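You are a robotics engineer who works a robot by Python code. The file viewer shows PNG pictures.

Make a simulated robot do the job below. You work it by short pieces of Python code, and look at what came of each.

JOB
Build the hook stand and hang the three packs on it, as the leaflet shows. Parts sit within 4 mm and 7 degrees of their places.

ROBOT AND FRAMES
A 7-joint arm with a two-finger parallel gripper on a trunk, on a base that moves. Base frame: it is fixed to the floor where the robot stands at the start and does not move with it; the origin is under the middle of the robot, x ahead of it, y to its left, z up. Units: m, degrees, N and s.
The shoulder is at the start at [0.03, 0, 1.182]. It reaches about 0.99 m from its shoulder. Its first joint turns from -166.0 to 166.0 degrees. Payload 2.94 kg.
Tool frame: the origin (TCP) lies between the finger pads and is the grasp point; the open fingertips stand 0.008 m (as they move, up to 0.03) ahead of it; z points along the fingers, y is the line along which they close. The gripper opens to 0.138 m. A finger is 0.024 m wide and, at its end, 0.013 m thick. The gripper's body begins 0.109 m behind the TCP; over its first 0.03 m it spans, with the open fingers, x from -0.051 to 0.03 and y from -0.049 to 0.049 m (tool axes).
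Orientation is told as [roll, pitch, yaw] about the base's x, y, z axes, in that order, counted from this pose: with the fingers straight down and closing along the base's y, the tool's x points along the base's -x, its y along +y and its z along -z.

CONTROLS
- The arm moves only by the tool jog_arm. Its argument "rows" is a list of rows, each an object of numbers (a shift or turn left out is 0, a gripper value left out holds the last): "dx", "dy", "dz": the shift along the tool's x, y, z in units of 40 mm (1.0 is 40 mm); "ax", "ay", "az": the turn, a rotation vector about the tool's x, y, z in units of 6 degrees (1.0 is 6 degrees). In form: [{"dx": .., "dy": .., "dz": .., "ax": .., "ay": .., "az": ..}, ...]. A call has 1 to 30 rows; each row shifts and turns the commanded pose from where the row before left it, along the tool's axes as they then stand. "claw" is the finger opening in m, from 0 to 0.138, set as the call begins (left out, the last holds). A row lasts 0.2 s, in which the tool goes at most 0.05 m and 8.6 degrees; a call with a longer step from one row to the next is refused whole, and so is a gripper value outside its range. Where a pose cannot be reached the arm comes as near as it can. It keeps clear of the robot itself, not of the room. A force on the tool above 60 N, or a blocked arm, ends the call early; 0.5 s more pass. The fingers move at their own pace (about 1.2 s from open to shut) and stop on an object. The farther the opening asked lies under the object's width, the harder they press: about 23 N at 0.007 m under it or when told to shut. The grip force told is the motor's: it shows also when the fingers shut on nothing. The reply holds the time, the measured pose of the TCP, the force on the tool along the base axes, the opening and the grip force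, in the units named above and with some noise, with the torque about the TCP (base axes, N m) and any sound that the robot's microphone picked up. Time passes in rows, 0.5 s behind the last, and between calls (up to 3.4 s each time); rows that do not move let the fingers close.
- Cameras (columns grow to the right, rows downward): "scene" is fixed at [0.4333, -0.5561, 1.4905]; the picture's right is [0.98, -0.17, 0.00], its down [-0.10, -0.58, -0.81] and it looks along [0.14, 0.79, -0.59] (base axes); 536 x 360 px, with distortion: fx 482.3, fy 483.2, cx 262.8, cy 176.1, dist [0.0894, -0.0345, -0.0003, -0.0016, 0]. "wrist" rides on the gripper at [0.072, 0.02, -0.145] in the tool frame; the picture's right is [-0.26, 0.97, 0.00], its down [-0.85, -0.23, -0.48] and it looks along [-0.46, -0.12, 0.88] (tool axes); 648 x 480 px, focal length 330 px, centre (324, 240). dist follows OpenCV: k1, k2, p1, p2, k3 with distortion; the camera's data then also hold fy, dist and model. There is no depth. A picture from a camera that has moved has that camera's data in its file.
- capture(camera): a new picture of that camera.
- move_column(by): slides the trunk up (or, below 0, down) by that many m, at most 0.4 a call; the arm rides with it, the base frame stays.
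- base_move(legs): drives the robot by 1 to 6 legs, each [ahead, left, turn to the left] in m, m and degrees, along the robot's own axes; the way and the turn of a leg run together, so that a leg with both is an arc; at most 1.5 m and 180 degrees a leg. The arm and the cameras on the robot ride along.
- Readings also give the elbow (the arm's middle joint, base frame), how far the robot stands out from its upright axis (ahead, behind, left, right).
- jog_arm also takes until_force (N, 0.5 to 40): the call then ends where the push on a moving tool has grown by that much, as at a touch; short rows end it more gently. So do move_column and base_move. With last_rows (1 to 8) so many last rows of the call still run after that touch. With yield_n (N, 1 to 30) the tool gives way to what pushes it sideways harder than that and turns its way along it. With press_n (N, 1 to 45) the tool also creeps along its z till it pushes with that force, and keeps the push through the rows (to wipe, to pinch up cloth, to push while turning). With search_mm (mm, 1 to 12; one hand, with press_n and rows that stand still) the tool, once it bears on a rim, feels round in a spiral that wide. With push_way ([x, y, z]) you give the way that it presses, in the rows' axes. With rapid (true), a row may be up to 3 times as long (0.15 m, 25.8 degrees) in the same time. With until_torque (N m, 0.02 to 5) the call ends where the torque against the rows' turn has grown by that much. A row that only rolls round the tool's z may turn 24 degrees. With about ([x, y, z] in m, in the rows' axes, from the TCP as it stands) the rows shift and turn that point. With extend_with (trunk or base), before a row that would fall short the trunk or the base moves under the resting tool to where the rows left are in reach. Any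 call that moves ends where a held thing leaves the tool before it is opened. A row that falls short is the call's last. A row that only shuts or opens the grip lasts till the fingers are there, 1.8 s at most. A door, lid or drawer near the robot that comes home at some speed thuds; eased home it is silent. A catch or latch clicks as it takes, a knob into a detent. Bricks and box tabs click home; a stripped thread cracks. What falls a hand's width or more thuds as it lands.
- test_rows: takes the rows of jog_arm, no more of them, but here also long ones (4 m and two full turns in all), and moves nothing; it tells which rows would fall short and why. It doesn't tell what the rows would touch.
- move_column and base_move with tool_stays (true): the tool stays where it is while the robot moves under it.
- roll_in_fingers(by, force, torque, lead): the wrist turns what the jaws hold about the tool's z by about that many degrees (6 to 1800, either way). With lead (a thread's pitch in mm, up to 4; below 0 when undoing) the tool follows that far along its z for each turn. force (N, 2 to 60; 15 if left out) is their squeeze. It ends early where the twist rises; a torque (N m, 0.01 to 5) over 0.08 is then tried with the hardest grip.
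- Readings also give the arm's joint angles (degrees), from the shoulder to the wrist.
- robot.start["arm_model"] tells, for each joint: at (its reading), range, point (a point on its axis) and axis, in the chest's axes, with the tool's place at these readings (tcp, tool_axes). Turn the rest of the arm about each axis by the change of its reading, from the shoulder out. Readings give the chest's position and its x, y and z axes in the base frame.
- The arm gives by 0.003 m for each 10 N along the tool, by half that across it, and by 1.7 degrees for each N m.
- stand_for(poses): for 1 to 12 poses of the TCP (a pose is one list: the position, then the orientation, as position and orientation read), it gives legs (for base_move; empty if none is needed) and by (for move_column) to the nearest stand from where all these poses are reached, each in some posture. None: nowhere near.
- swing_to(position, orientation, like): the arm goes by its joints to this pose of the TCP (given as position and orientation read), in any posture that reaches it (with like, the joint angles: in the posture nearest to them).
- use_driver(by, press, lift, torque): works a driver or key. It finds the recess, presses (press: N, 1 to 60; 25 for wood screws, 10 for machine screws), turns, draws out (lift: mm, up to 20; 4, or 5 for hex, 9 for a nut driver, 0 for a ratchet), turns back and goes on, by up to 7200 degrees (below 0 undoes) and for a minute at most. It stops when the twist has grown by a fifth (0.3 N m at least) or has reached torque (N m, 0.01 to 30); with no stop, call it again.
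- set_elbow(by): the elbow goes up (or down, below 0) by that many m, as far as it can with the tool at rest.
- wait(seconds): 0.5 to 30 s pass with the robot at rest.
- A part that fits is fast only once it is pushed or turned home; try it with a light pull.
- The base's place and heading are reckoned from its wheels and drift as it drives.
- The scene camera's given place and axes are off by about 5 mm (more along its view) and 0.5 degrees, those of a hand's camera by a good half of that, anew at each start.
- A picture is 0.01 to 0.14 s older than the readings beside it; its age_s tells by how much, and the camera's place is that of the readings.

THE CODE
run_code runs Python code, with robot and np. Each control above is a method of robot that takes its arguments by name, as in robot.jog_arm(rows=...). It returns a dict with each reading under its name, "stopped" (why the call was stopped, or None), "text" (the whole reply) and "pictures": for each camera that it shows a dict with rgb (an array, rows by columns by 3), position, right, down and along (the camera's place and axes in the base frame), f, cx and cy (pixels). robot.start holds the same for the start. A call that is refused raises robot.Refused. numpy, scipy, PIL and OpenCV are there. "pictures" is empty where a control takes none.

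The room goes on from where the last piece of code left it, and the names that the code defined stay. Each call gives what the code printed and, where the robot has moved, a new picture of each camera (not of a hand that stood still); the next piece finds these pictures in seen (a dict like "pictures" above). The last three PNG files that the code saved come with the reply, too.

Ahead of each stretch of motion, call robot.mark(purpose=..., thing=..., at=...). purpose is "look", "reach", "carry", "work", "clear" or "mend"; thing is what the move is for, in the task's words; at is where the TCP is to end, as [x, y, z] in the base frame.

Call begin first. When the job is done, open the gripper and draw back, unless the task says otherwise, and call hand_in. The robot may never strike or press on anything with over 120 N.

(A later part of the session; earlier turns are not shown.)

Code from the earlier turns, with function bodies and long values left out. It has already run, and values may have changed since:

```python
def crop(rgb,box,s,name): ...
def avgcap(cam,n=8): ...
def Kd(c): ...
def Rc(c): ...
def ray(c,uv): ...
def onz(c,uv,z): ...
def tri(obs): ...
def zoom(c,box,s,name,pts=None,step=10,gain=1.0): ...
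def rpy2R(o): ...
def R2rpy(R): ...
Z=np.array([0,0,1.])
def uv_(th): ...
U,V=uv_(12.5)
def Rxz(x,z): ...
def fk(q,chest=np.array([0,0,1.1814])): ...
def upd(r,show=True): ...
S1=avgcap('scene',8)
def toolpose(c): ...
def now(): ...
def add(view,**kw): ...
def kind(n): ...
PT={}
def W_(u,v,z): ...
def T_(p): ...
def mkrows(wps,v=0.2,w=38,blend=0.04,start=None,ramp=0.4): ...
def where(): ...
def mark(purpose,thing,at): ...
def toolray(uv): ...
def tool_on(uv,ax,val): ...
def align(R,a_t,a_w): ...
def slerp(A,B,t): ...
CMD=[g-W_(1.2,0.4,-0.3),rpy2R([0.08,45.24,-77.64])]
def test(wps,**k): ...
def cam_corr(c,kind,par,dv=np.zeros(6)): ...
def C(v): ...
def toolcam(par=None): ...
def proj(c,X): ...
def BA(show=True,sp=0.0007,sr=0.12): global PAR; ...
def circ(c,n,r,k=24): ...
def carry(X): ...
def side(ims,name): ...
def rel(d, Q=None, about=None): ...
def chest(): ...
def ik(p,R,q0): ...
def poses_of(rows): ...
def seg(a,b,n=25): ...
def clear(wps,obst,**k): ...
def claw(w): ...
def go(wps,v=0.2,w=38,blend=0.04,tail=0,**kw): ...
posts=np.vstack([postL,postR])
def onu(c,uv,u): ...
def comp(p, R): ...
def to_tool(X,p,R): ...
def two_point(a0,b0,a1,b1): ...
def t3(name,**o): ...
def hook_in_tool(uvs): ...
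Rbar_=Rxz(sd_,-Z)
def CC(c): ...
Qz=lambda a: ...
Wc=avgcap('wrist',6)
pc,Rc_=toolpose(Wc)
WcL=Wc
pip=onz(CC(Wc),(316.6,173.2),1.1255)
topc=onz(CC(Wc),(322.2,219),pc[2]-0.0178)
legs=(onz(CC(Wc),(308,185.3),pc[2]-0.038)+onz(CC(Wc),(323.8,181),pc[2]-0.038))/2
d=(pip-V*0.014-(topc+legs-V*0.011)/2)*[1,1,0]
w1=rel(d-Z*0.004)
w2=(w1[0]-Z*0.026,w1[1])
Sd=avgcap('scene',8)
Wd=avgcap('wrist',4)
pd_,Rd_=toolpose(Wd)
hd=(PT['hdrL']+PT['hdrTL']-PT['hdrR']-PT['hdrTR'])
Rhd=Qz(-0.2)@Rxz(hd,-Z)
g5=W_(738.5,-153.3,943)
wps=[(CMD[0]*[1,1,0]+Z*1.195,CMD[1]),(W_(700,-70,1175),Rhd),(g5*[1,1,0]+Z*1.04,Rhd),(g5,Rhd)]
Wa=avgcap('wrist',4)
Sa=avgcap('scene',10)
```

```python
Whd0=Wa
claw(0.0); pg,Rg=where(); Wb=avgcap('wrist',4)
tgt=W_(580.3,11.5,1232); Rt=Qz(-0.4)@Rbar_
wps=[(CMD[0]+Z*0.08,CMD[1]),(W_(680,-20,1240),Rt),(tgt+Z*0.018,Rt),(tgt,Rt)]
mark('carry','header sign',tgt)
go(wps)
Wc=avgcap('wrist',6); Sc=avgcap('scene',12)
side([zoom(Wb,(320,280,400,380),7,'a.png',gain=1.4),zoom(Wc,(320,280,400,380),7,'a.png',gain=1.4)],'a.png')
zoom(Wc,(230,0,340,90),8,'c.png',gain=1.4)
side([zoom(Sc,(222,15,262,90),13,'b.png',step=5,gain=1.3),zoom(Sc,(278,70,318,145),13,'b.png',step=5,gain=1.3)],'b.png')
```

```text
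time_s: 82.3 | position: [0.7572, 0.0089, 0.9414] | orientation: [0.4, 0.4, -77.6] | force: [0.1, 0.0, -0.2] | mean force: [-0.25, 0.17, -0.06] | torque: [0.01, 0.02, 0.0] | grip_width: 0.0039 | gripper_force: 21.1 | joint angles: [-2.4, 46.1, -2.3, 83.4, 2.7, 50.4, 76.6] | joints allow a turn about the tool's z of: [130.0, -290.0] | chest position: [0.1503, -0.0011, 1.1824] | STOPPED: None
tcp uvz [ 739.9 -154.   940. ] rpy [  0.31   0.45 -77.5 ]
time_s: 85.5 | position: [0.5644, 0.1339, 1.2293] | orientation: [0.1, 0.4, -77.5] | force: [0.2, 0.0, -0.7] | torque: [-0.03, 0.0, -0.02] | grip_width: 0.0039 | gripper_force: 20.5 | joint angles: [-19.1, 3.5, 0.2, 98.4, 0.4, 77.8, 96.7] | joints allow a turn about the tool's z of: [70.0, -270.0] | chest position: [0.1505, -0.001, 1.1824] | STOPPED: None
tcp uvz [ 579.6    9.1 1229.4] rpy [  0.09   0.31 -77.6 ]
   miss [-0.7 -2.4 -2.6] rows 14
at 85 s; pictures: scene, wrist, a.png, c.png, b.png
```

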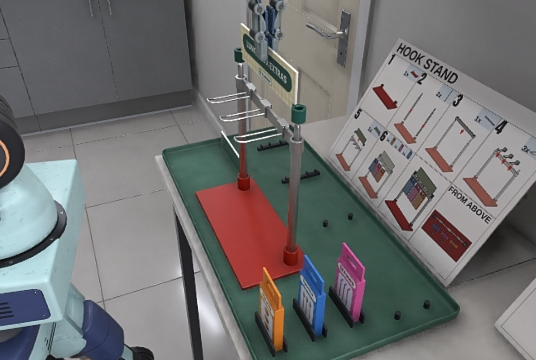

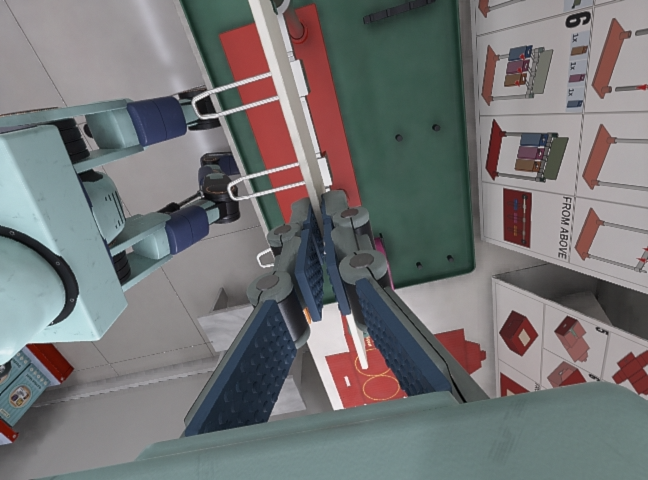

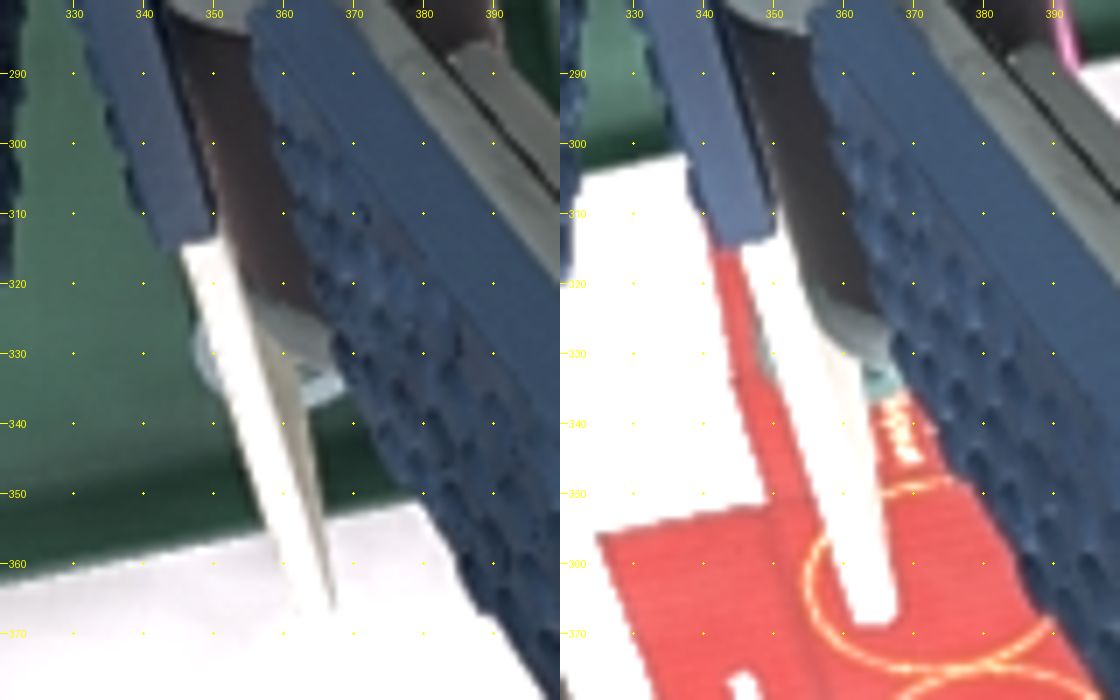

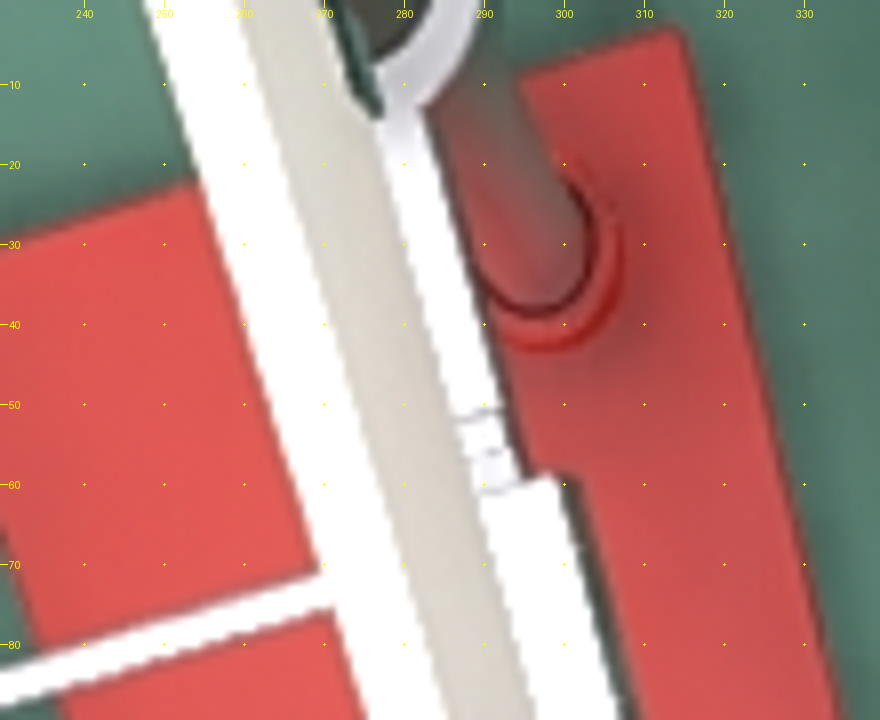

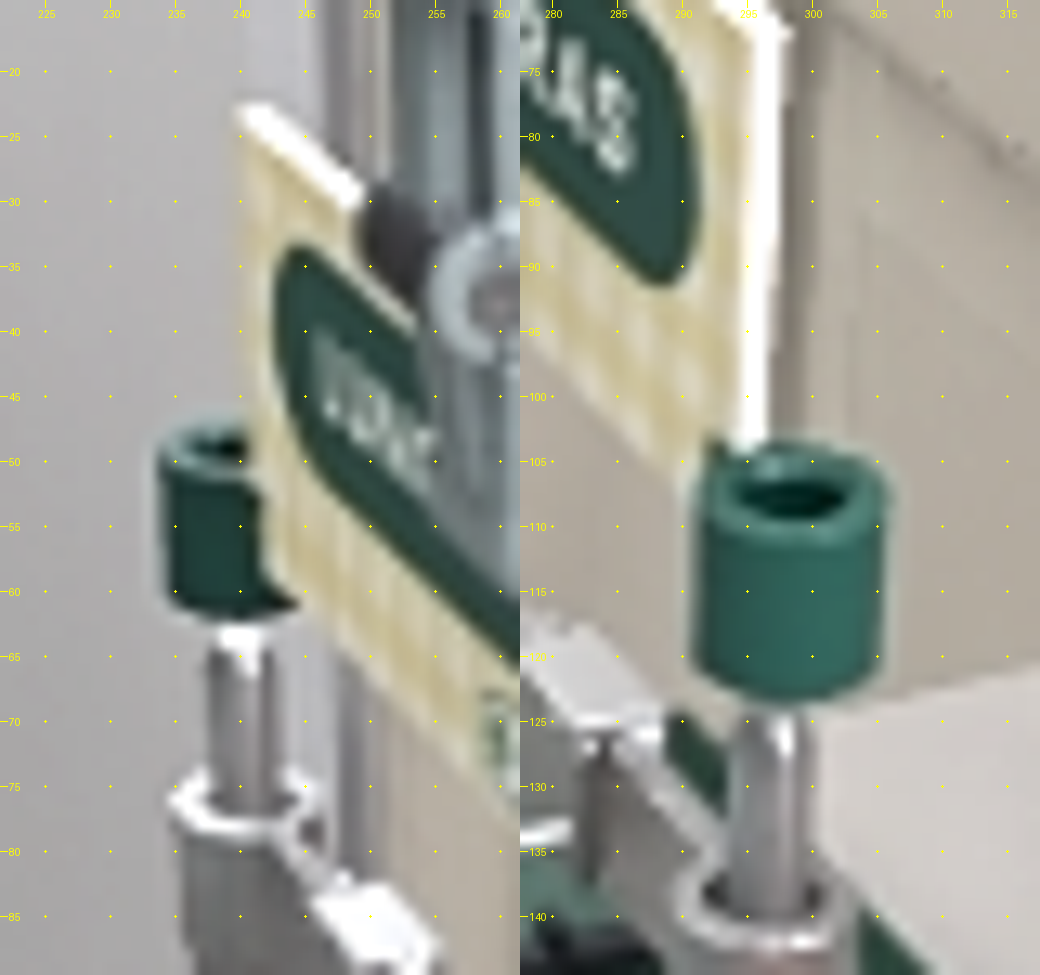

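```python
pc,Rc_=toolpose(Wc); Whd=Wc
TR,r_=tri([(C('S'),(297.4,71.7)),(CC(Wc),(364.7,368.8))]); print('TR',T_(TR),r_)
print('TR at pick',T_(onz(CC(Whd0),(363,366.3),0.934)),'sleeve',T_(onz(CC(Whd0),(359.2,327),0.886)))
print('TR by tool',T_(onz(CC(Wc),(364.7,368.8),pc[2]-0.0065)))
print('pip (93.3)',T_(onz(CC(Wc),(289.7,53.7),1.1255)),'sockL',T_(onz(CC(Wc),(295.8,30.5),0.903)))
for n,uv,u_ in(('R',(298.7,107.6),578.9),('L',(239.5,49),579.7),('TL',(241.2,22.7),579.7)):
    print(n,[T_(onz(C('S'),uv,z)).tolist() for z in ((1.172,1.173,1.174,1.175) if n!='TL' else (1.221,1.222,1.223))])
```

```text
TR [ 579.5  -96.  1222.1] [[-0.2, 0.0], [0.5, 0.1]]
TR at pick [ 737.8 -257.1  934. ] sleeve [ 737.8 -268.4  886. ]
TR by tool [ 579.3  -95.  1222.9]
pip (93.3) [ 580.5   92.3 1125.5] sockL [579.2 125.1 903. ]
R [[580.9, -102.7, 1172.0], [580.1, -104.4, 1173.0], [579.2, -106.1, 1174.0], [578.3, -107.7, 1175.0]]
L [[580.7, 127.7, 1172.0], [579.8, 125.3, 1173.0], [578.9, 122.9, 1174.0], [578.1, 120.5, 1175.0]]
TL [[580.6, 115.1, 1221.0], [579.5, 112.3, 1222.0], [578.5, 109.5, 1223.0]]
at 85 s; pictures: none, as the robot has not moved
```

```python
w1=two_point(W_(579.1,123.8,1174.1),W_(579.3,-105.6,1174),W_(579.8,125.9,1169.5),W_(578.9,-103.5,1169.5))
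w2=(w1[0]-Z*0.031,w1[1])
mark('carry','header sign',w2[0]+Z*0.005)
go([w1,w2],v=0.025,blend=0.002,until_force=8)
Sd=avgcap('scene',8)
side([zoom(Sd,(222,25,262,100),13,'b.png',step=5,gain=1.3),zoom(Sd,(278,85,318,160),13,'b.png',step=5,gain=1.3)],'b.png')
```

```text
time_s: 87.6 | position: [0.5647, 0.1369, 1.1983] | orientation: [0.3, 0.4, -77.9] | force: [0.3, 0.1, 6.7] | torque: [-0.04, 0.05, 0.0] | grip_width: 0.0039 | gripper_force: 21.1 | joint angles: [-19.1, 4.4, 0.4, 102.6, 0.4, 72.7, 97.4] | joints allow a turn about the tool's z of: [70.0, -270.0] | chest position: [0.1497, -0.0012, 1.1826] | STOPPED: None
tcp uvz [ 579.8   11.3 1199.2] rpy [  0.32   0.47 -77.99]
   miss [-0.7 -2.3  2.8] rows 10
at 88 s; pictures: scene, wrist, b.png
```

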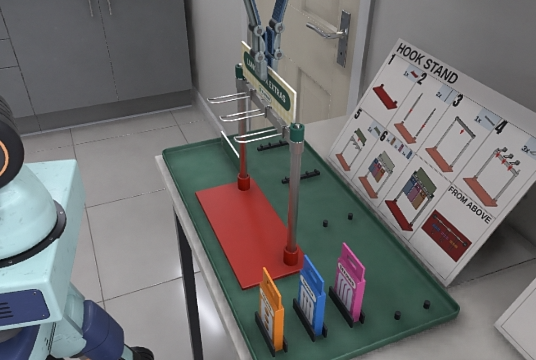

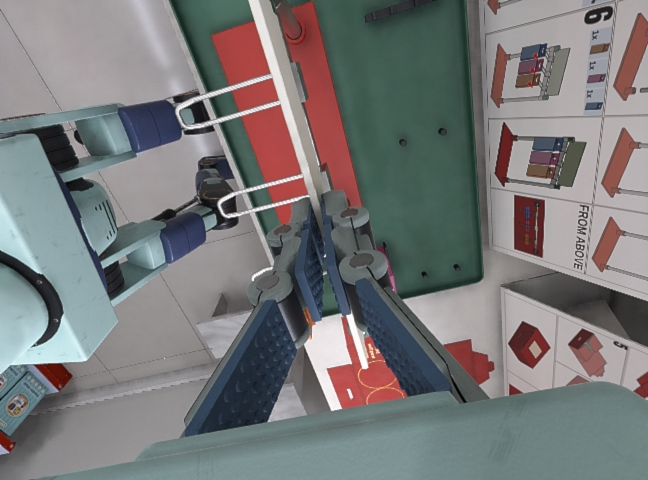

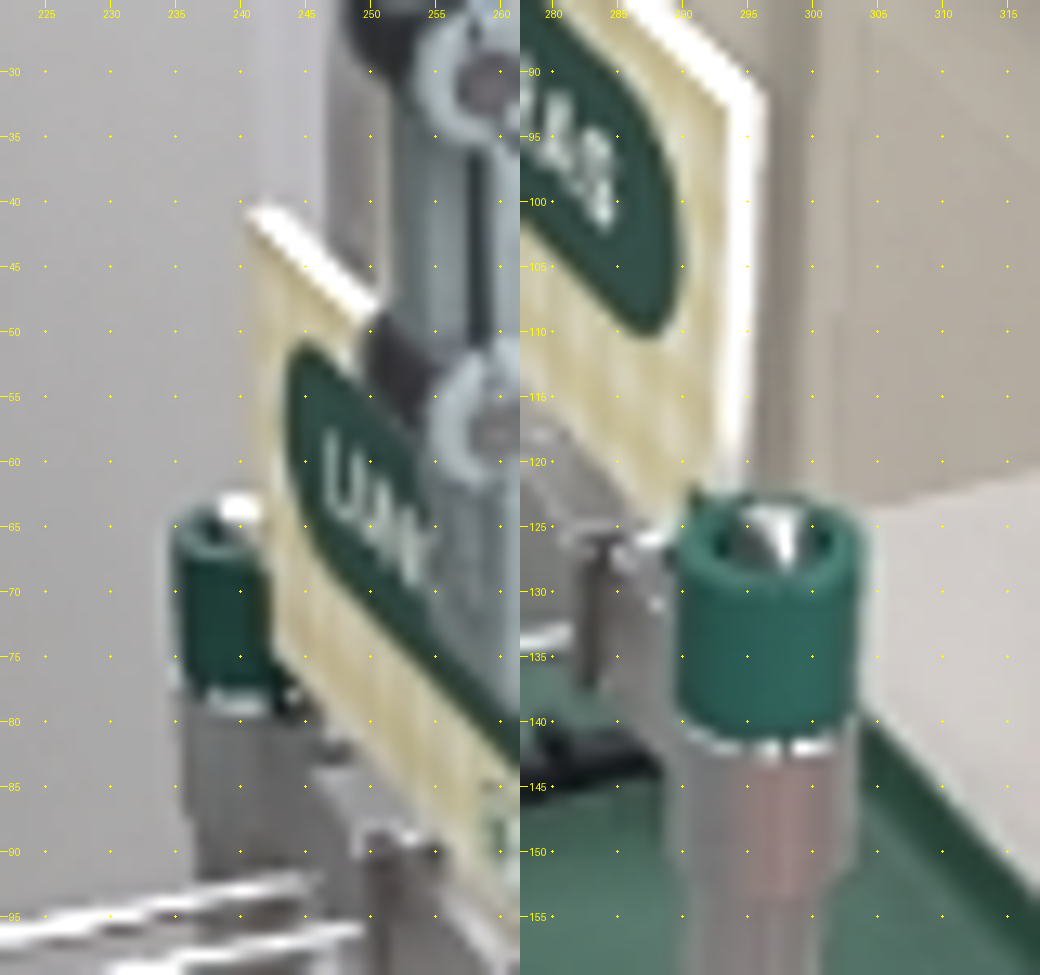

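```python
Wd=avgcap('wrist',6); Whd2=Wd
side([zoom(Whd,(180,60,300,290),4.6,'a.png'),zoom(Wd,(165,60,285,290),4.6,'a.png')],'a.png')
zoom(Sd,(198,85,268,148),16,'b.png',step=5)
zoom(S1,(205,0,345,165),6,'c.png',gain=1.5)
def ony(c,uv,y): o,v=ray(c,uv); return o+v*(y-o[1])/v[1]
for y in(0.03,0.05,0.07): print('cam housing',ony(C('S'),(89,12),y)-[0.4324,0.0293,1.1473],ony(C('S'),(218,10),y)-[0.5813,0.0277,1.147])
for uv in((389,262),(371,212),(245,290),(266,236)): print('knuckle',tool_on(uv,0,0.012))
```

```text
cam housing [-0.0912  0.0007  0.1651] [-0.0953  0.0023  0.1611]
cam housing [-0.0943  0.0207  0.159 ] [-0.0935  0.0223  0.1549]
cam housing [-0.0975  0.0407  0.1529] [-0.0917  0.0423  0.1487]
knuckle [ 12.      24.9229 -54.0398]
knuckle [ 12.      24.6051 -13.3748]
knuckle [ 12.     -24.7696 -51.0554]
knuckle [ 12.     -23.3093 -11.2257]
at 88 s; pictures: a.png, b.png, c.png
```

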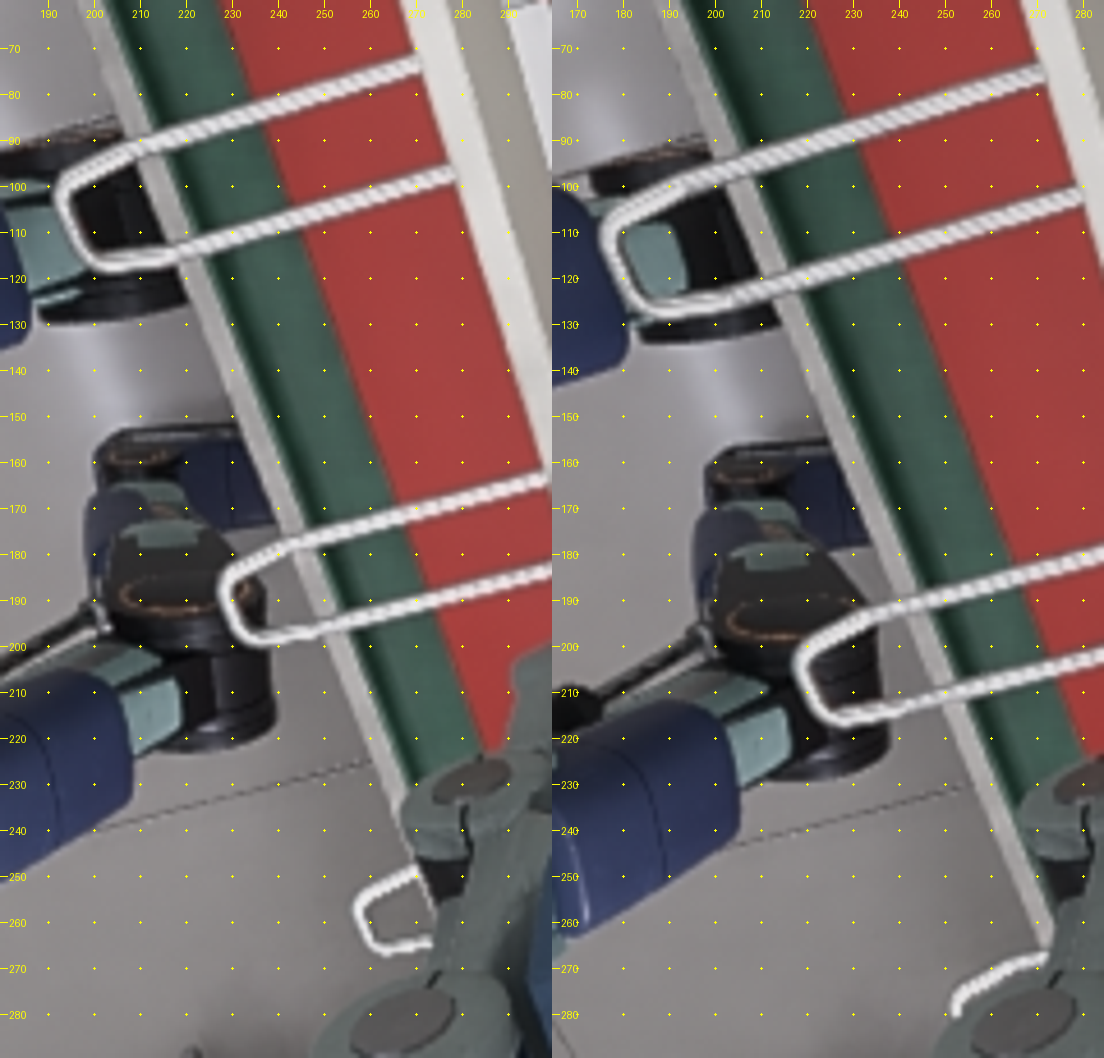

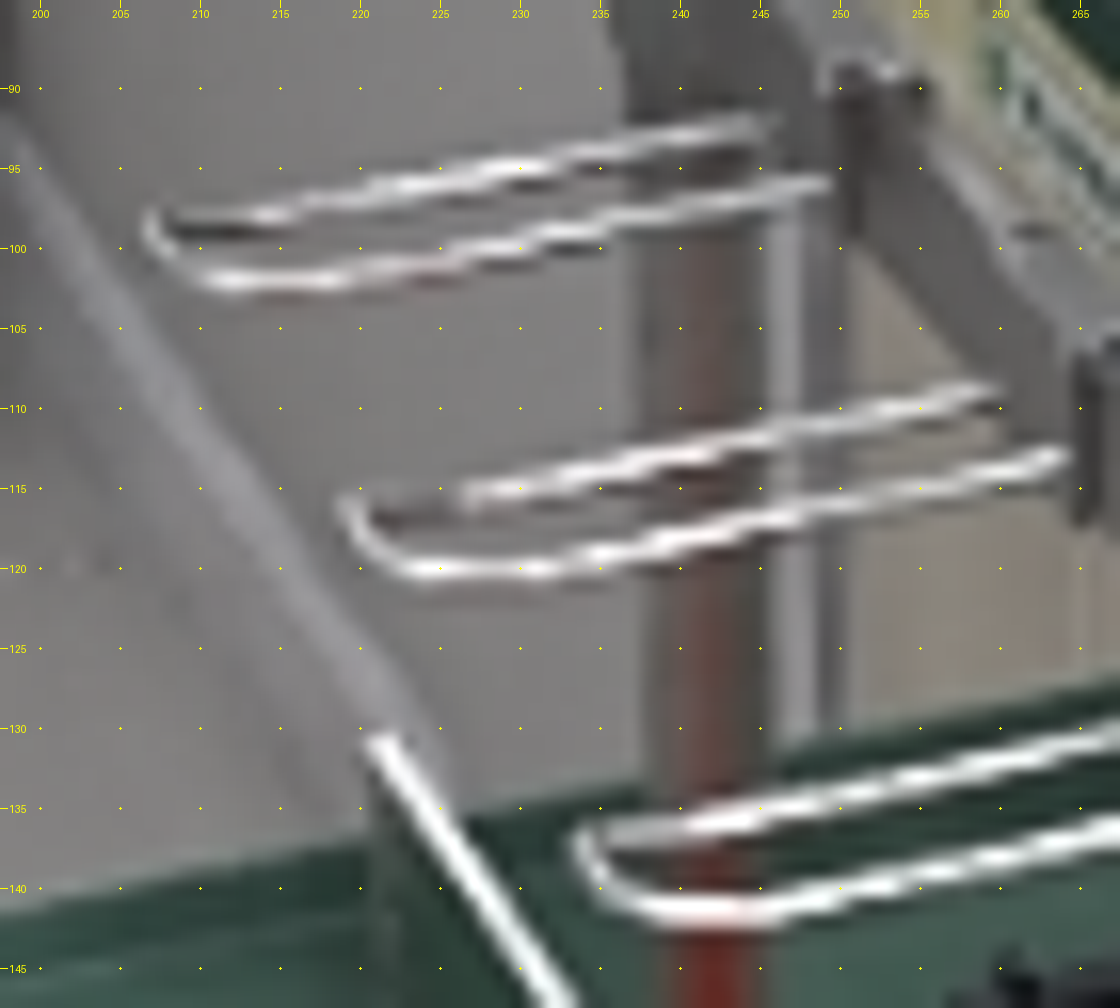

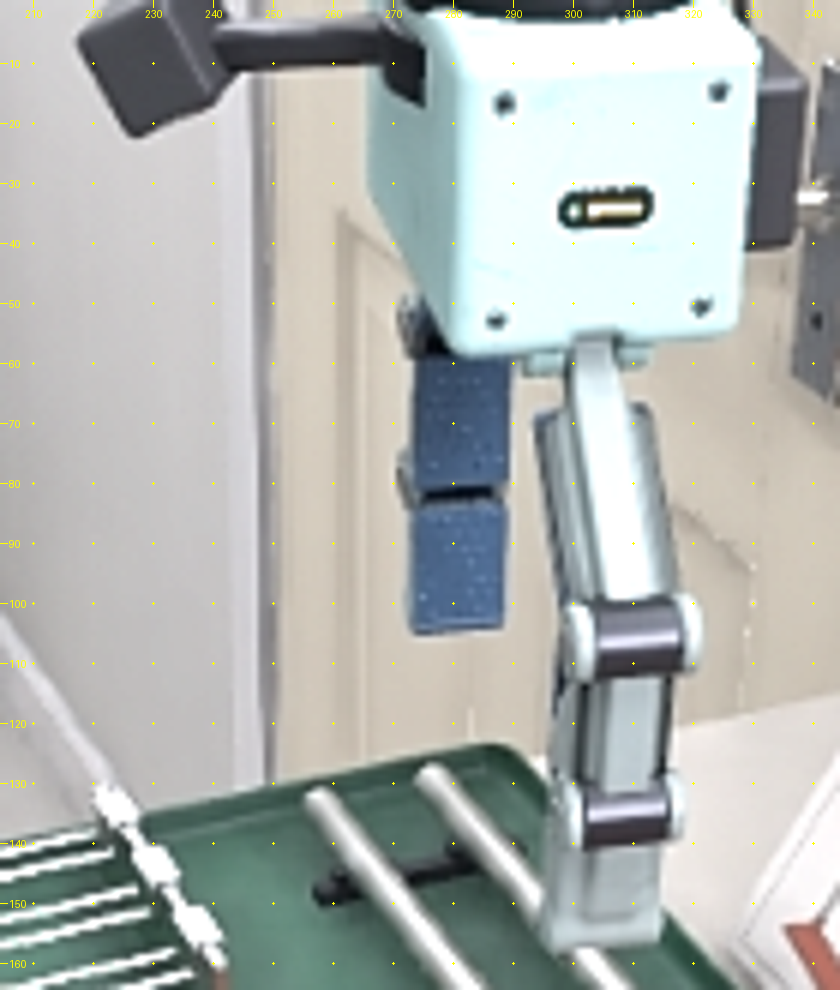

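```python
TIP={}
for n,o in dict(L=[(C('S'),(208.2,100)),(CC(Whd),(195.8,108.7)),(CC(Whd2),(179.3,118))],M=[(C('S'),(220.8,118)),(CC(Whd),(229.8,192.7)),(CC(Whd2),(220.6,208))],R=[(C('S'),(235.2,139)),(CC(Whd),(259,261.3))]).items():
    X,r_=tri(o); TIP[n]=X; print(n,T_(X),r_)
Rk=Rxz(V,-Z)
gk=W_(490,-222,1022)
wps=[(CMD[0]*[1,1,0]+Z*1.245,CMD[1]),(W_(505,-170,1225),Rk),(gk*[1,1,0]+Z*1.12,Rk),(gk,Rk)]
stand=np.vstack([posts,seg(W_(579,-94,1192),W_(579,116,1192))]+[seg(TIP[n],TIP[n]+U*0.075) for n in TIP])
clear(wps,stand,blend=[0.02,0.06,0.05,0]); test(wps)
mark('clear','header sign',wps[0][0])
claw(0.028)
mark('reach','orange pack',gk)
go(wps,blend=[0.02,0.06,0.05,0])
Wa=avgcap('wrist',6); Sa=avgcap('scene',10)
zoom(Wa,(240,110,420,290),6,'a.png')
zoom(Sa,(235,215,315,315),10,'b.png',step=5,gain=1.1)
```

```text
L [ 502.7   77.8 1114.2] [[-0.6, -0.2], [0.1, -0.4], [1.7, 0.7]]
M [ 502.2   11.6 1114.1] [[-0.7, -0.1], [0.6, -1.1], [0.8, 1.3]]
R [ 501.7  -57.4 1114.6] [[-0.1, -0.0], [0.3, 0.0]]
[ 580.5   13.6 1206.1] [-19.   5.   1. 101.  -0.  74.  99.] fore 286 wrist 123 cam 161 fing 4
[ 580.    12.4 1233.7] [-19.   4.   1.  97.  -0.  79.  98.] fore 314 wrist 151 cam 188 fing 14
[ 569.6  -12.9 1242.1] [-17.   2.  -1.  98.   0.  80.  95.] fore 322 wrist 159 cam 195 fing 24
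[ 554.9  -48.5 1238.2] [-15.  -1.  -3. 102.  -0.  79.  89.] fore 319 wrist 157 cam 191 fing 30
[ 540.3  -84.1 1234.4] [-12.  -3.  -6. 104.  -0.  78.  84.] fore 317 wrist 156 cam 188 fing 41
[ 525.7 -119.7 1230.4] [ -9.  -4.  -9. 106.  -1.  78.  78.] fore 316 wrist 159 cam 186 fing 60
[ 513.  -151.5 1220.4] [ -7.  -4. -12. 108.  -1.  76.  73.] fore 313 wrist 163 cam 179 fing 88
[ 503.5 -177.3 1200.4] [ -5.  -4. -15. 111.  -1.  73.  68.] fore 302 wrist 163 cam 164 fing 109
[ 497.2 -197.  1170.4] [ -4.  -2. -17. 114.  -1.  68.  65.] fore 283 wrist 158 cam 141 fing 124
[ 492.9 -211.9 1135.5] [ -2.   0. -18. 118.   0.  62.  61.] fore 260 wrist 155 cam 120 fing 138
[ 490.5 -220.2 1098.9] [ -1.   3. -19. 121.   1.  56.  59.] fore 236 wrist 155 cam 102 fing 146
[ 490.  -222.  1060.7] [ -1.   7. -19. 124.   3.  49.  57.] fore 210 wrist 150 cam 90 fing 148
[ 490.  -222.  1031.7] [ -0.  10. -19. 126.   5.  44.  55.] fore 192 wrist 148 cam 89 fing 148
[ 490. -222. 1022.] [  0.  12. -19. 127.   6.  43.  55.] fore 186 wrist 148 cam 86 fing 148
14 every row is in reach
time_s: 88.8 | position: [0.5647, 0.1369, 1.1983] | orientation: [0.2, 0.4, -77.9] | force: [0.3, 0.3, 0.3] | mean force: [-0.09, 0.2, 0.24] | torque: [-0.01, 0.0, 0.01] | grip_width: 0.0283 | gripper_force: 0.1 | joint angles: [-19.1, 4.4, 0.4, 102.5, 0.4, 72.8, 97.4] | joints allow a turn about the tool's z of: [70.0, -270.0] | chest position: [0.1502, -0.0011, 1.1824] | STOPPED: None
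time_s: 92.1 | position: [0.5284, -0.1131, 1.0177] | orientation: [-0.1, 0.2, -77.2] | force: [0.6, 0.5, -1.0] | torque: [0.02, 0.02, -0.01] | grip_width: 0.0283 | gripper_force: 0.0 | joint angles: [-4.6, 12.8, -24.5, 126.4, 8.1, 42.3, 51.7] | joints allow a turn about the tool's z of: [170.0, -240.0] | chest position: [0.1501, -0.001, 1.1825] | STOPPED: None
tcp uvz [ 491.2 -224.2 1019.8] rpy [  0.06   0.24 -77.03]
   miss [ 1.2 -2.2 -2.2] rows 14
at 92 s; pictures: scene, wrist, a.png, b.png
```

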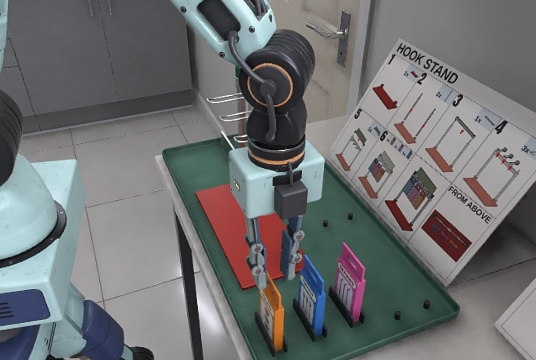

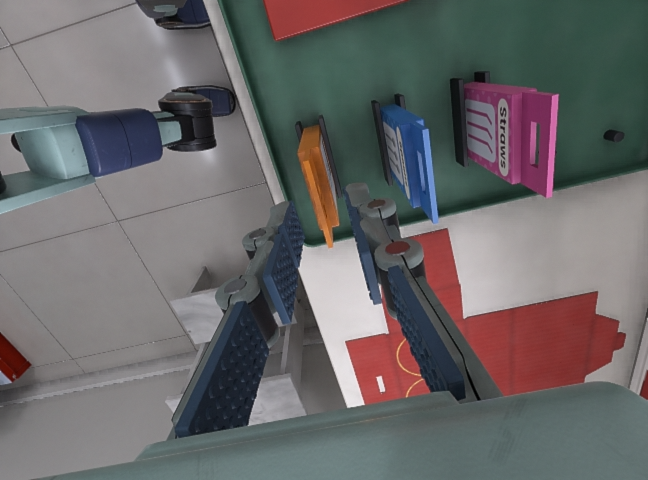

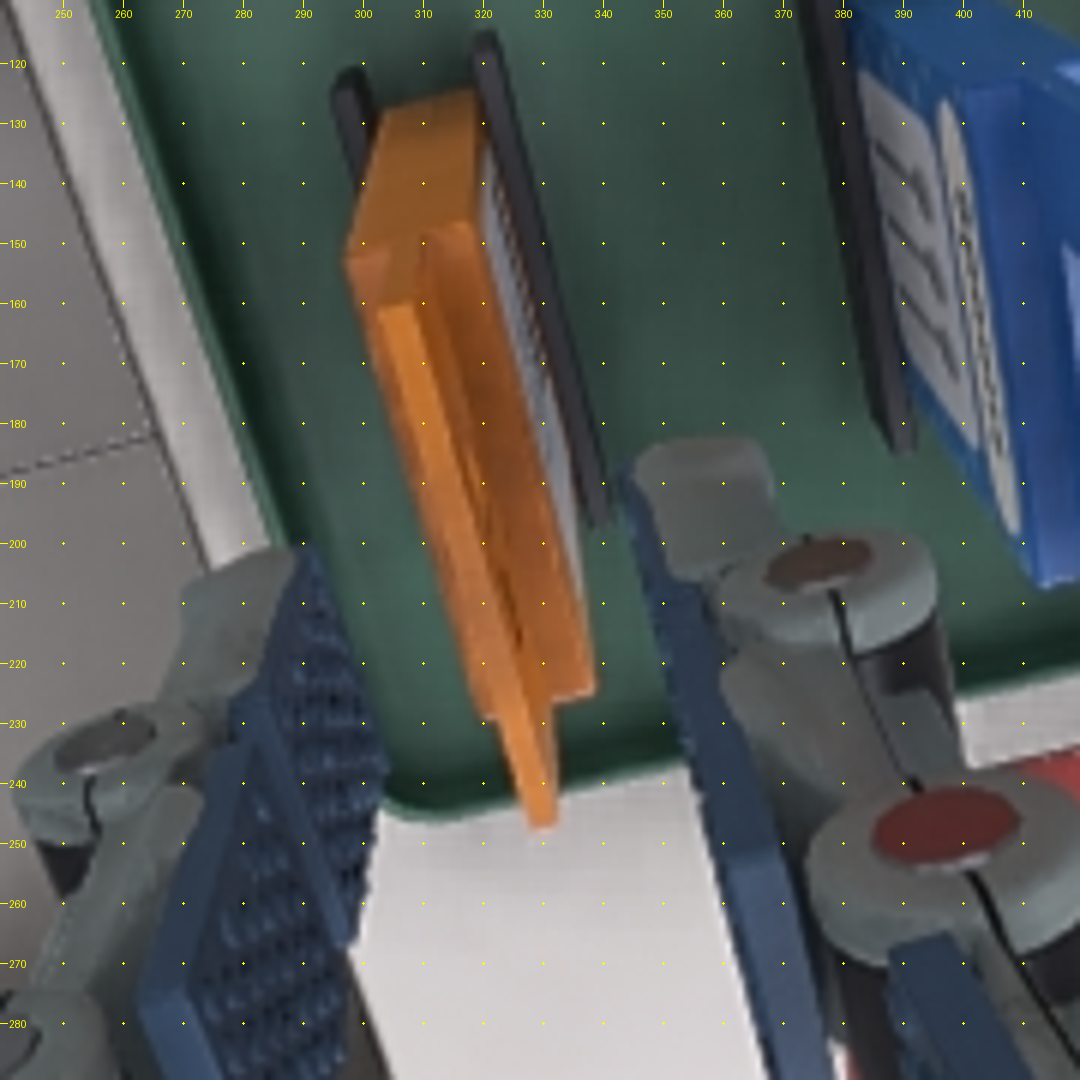

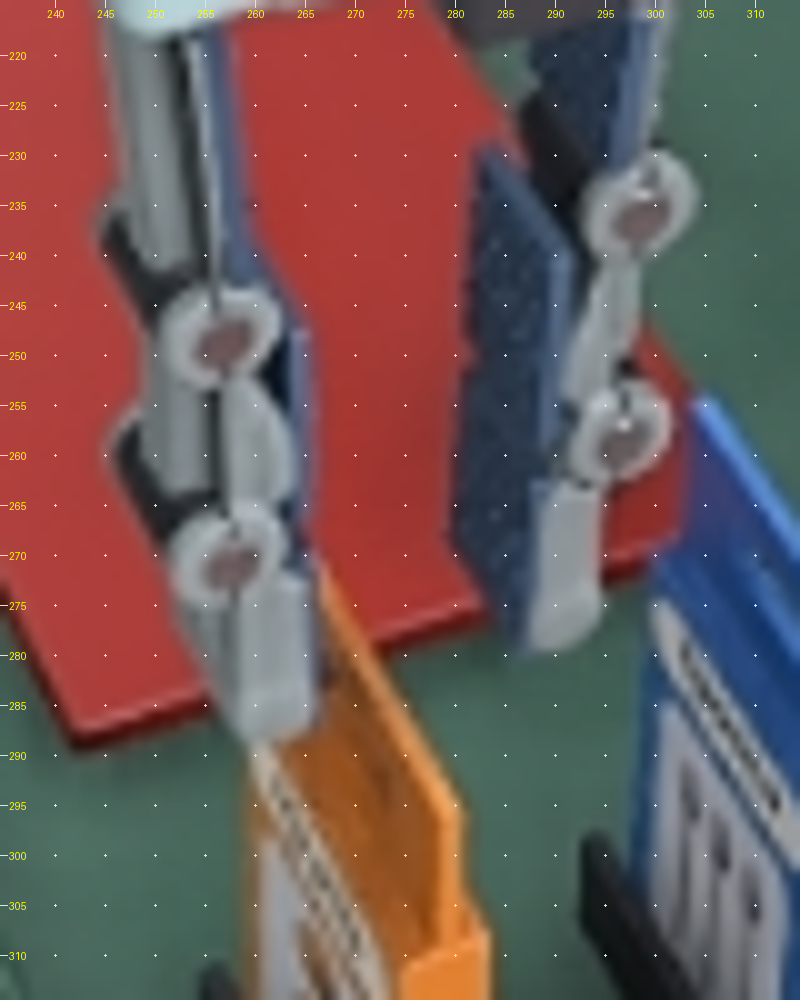

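```python
Wk0=Wa
zoom(Wa,(365,65,570,230),5.5,'a.png')
for n,uv in dict(orTL=(305.5,160.3),orTR=(330,247.2)).items(): print(n,T_(onz(CC(Wa),uv,0.985)))
```

```text
orTL [ 489.4 -194.7  985. ]
orTR [ 489.1 -250.4  985. ]
at 92 s; pictures: a.png
```

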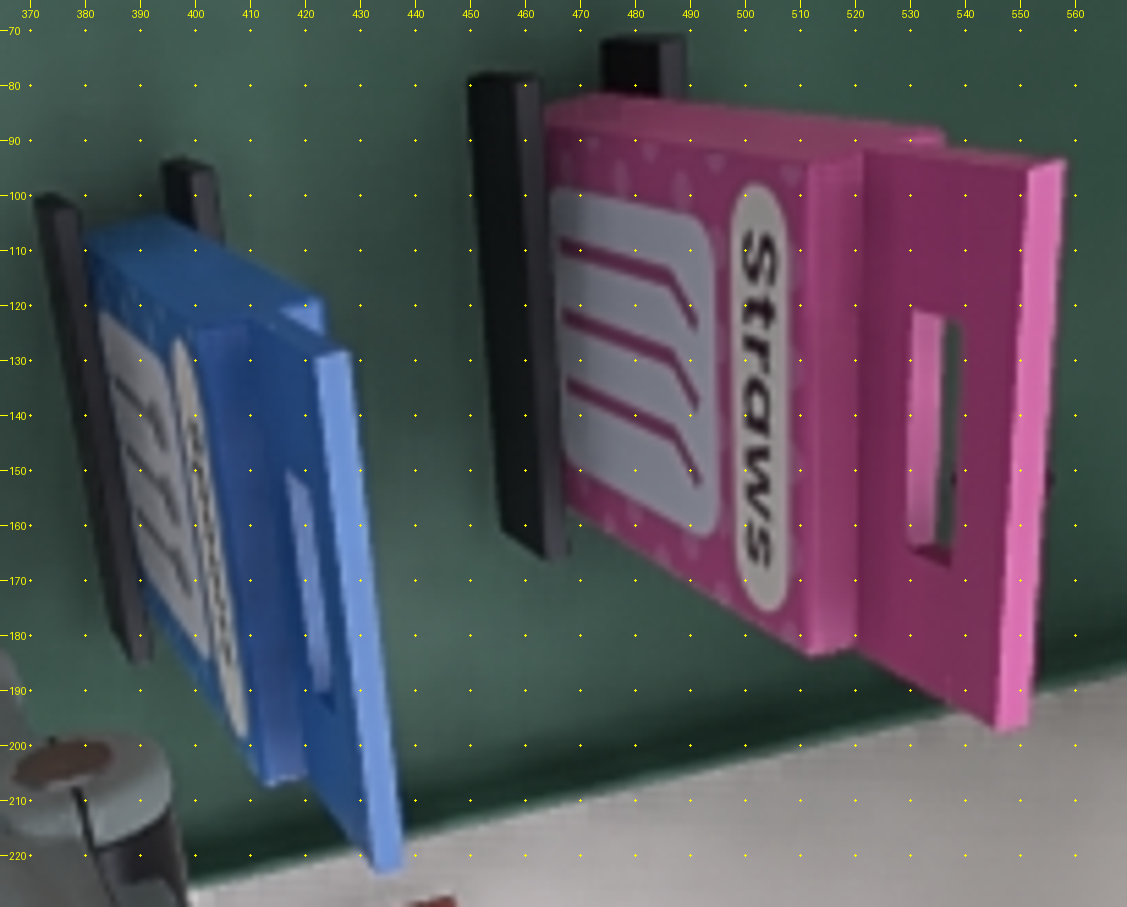

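```python
for n,uv in dict(blTL=(424.7,128.7),blTR=(435.2,223.2),pkTL=(555,94.3),pkTR=(548.6,197)).items(): print(n,T_(onz(CC(Wa),uv,0.985)),T_(PT[n]))
gk=comp(W_(489.3,-222.5,1004.3),Qz(-0.3)@Rk)
mark('reach','orange pack',gk[0])
go([gk],v=0.05,claw=0.02)
Wa=avgcap('wrist',4)
claw(0.0); pg,Rg=where(); Wb=avgcap('wrist',6); Sb=avgcap('scene',10)
side([zoom(Wa,(280,150,360,290),7,'a.png'),zoom(Wb,(280,150,360,290),7,'a.png')],'a.png')
zoom(Sb,(245,250,295,315),15,'b.png',step=5,gain=1.2)
```

```text
blTL [ 554.  -194.7  985. ] [ 553.8 -194.8  984.1]
blTR [ 553.9 -250.7  985. ] [ 553.  -249.9  985.6]
pkTL [ 619.  -194.7  985. ] [ 618.6 -195.2  984. ]
pkTR [ 618.9 -250.7  985. ] [ 617.5 -251.   984.6]
time_s: 93.3 | position: [0.5268, -0.1111, 1.0041] | orientation: [0.0, 0.2, -78.0] | force: [0.2, -0.2, -0.8] | torque: [-0.01, -0.01, 0.0] | grip_width: 0.0201 | gripper_force: 0.0 | joint angles: [-4.3, 14.3, -24.1, 127.6, 9.3, 39.7, 51.6] | joints allow a turn about the tool's z of: [170.0, -240.0] | chest position: [0.1503, -0.0011, 1.1825] | STOPPED: None
tcp uvz [ 488.8 -222.1 1004.4] rpy [  0.05   0.14 -78.03]
   miss [ 0.7 -1.7 -2.1] rows 4
time_s: 94.1 | position: [0.5268, -0.1109, 1.0041] | orientation: [0.0, 0.2, -78.0] | force: [0.3, 0.3, 0.1] | mean force: [-0.06, -0.06, -0.14] | torque: [0.02, -0.03, -0.02] | grip_width: 0.0028 | gripper_force: 19.6 | joint angles: [-4.3, 14.3, -24.1, 127.6, 9.3, 39.7, 51.6] | joints allow a turn about the tool's z of: [170.0, -240.0] | chest position: [0.1502, -0.0011, 1.1825] | STOPPED: None
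tcp uvz [ 488.7 -221.9 1004.4] rpy [  0.07   0.13 -78.02]
at 94 s; pictures: scene, wrist, a.png, b.png
```

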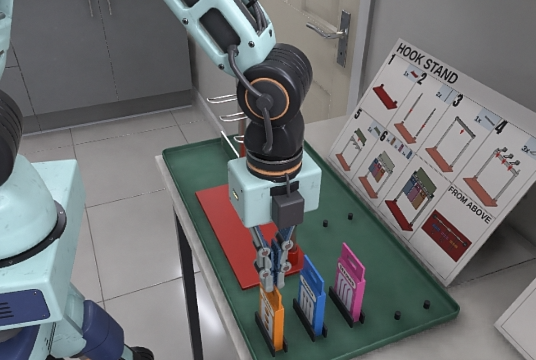

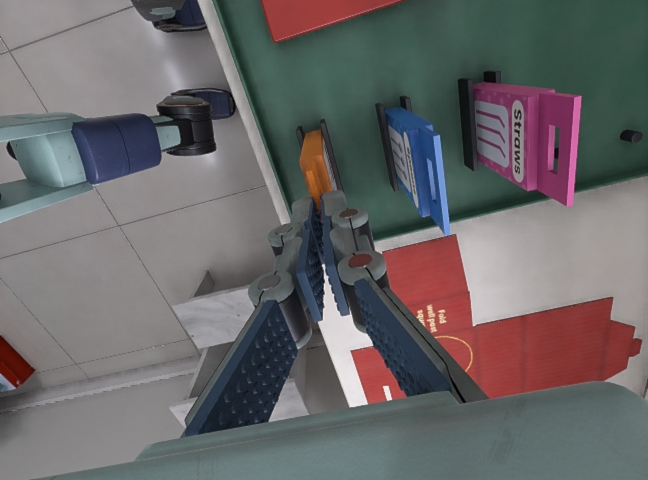

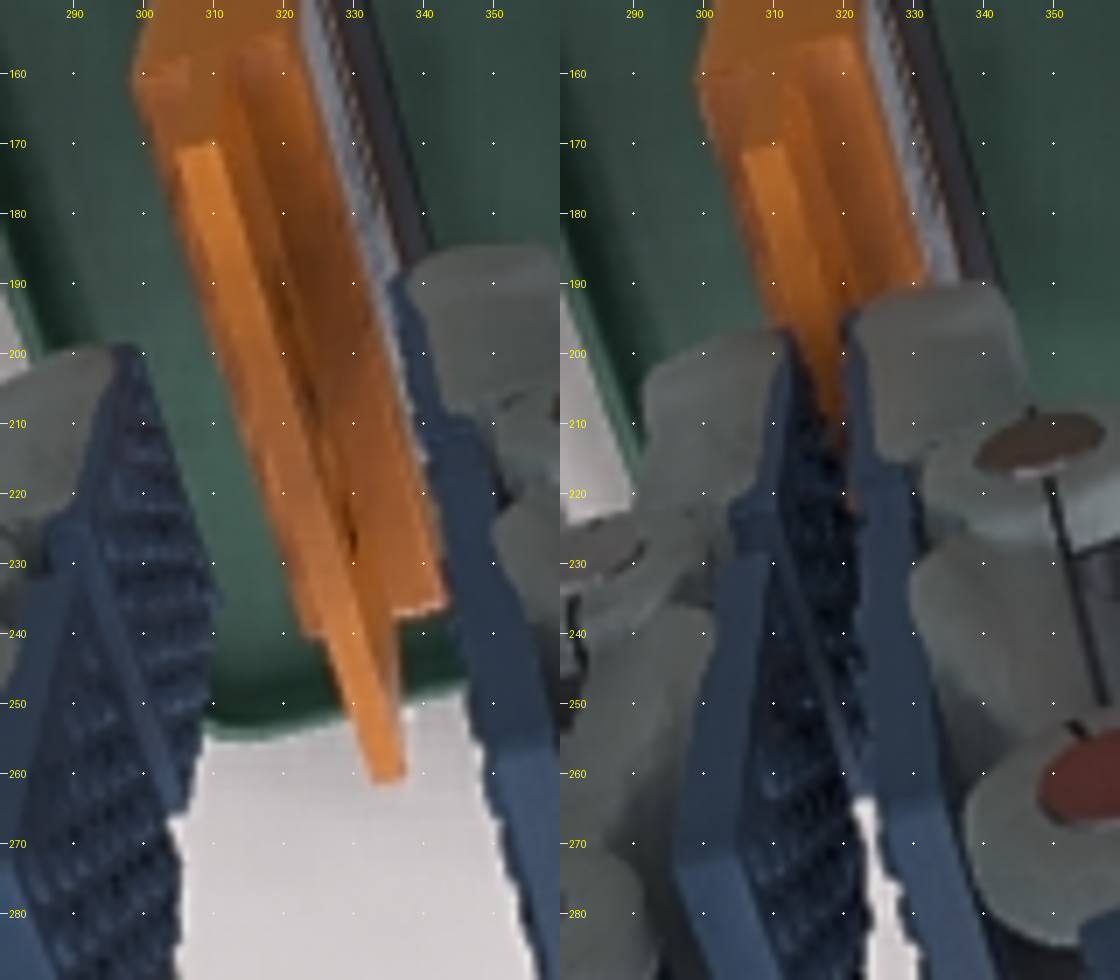

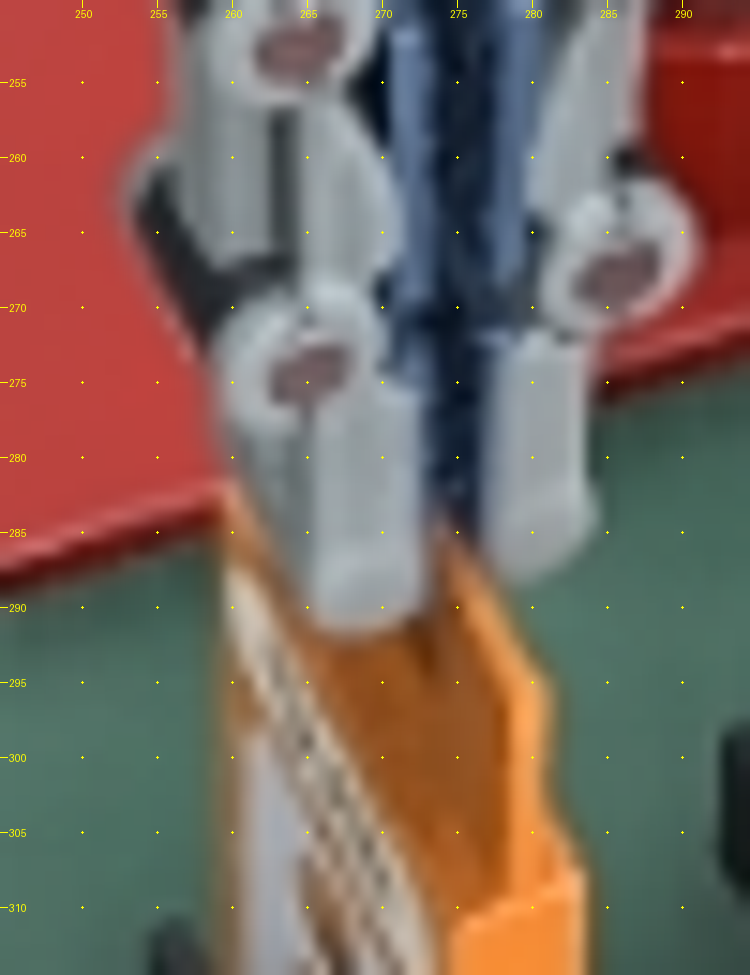

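```python
def tab_t(uvL,uvR,c):
    p,R=toolpose(c); return R.T@((onz(CC(c),uvL,0.985)+onz(CC(c),uvR,0.985))/2-p)
tt=tab_t((307.8,170.7),(335.2,261.2),Wa); print(tt*1e3)
Rk2=Qz(-0.45)@Rk
tgt=W_(489,-55.5,1149)
wps=[(CMD[0]+Z*0.045,CMD[1]),(W_(476,-130,1149),Rk2),(W_(476,-62,1149),Rk2),(tgt,Rk2)]
mark('carry','orange pack',tgt)
go(wps,v=0.16,blend=[0.02,0.04,0.02,0])
Wc=avgcap('wrist',6); Sc=avgcap('scene',12)
zoom(Wc,(270,70,470,280),5,'a.png')
zoom(Sc,(205,105,275,170),15,'b.png',step=5,gain=1.2)
```

```text
[-0.1073 -0.1039 19.4079]
time_s: 96.7 | position: [0.4901, 0.0503, 1.147] | orientation: [0.1, 0.3, -77.5] | force: [-0.4, -0.2, -0.8] | torque: [-0.02, 0.0, 0.01] | grip_width: 0.0028 | gripper_force: 20.1 | joint angles: [-23.9, -8.0, -13.5, 124.3, -1.7, 63.3, 88.9] | joints allow a turn about the tool's z of: [50.0, -330.0] | chest position: [0.1521, -0.0015, 1.1829] | STOPPED: None
tcp uvz [ 488.1  -57.7 1146.7] rpy [  0.1    0.31 -77.54]
   miss [-0.9 -2.2 -2.3] rows 11
at 97 s; pictures: scene, wrist, a.png, b.png
```

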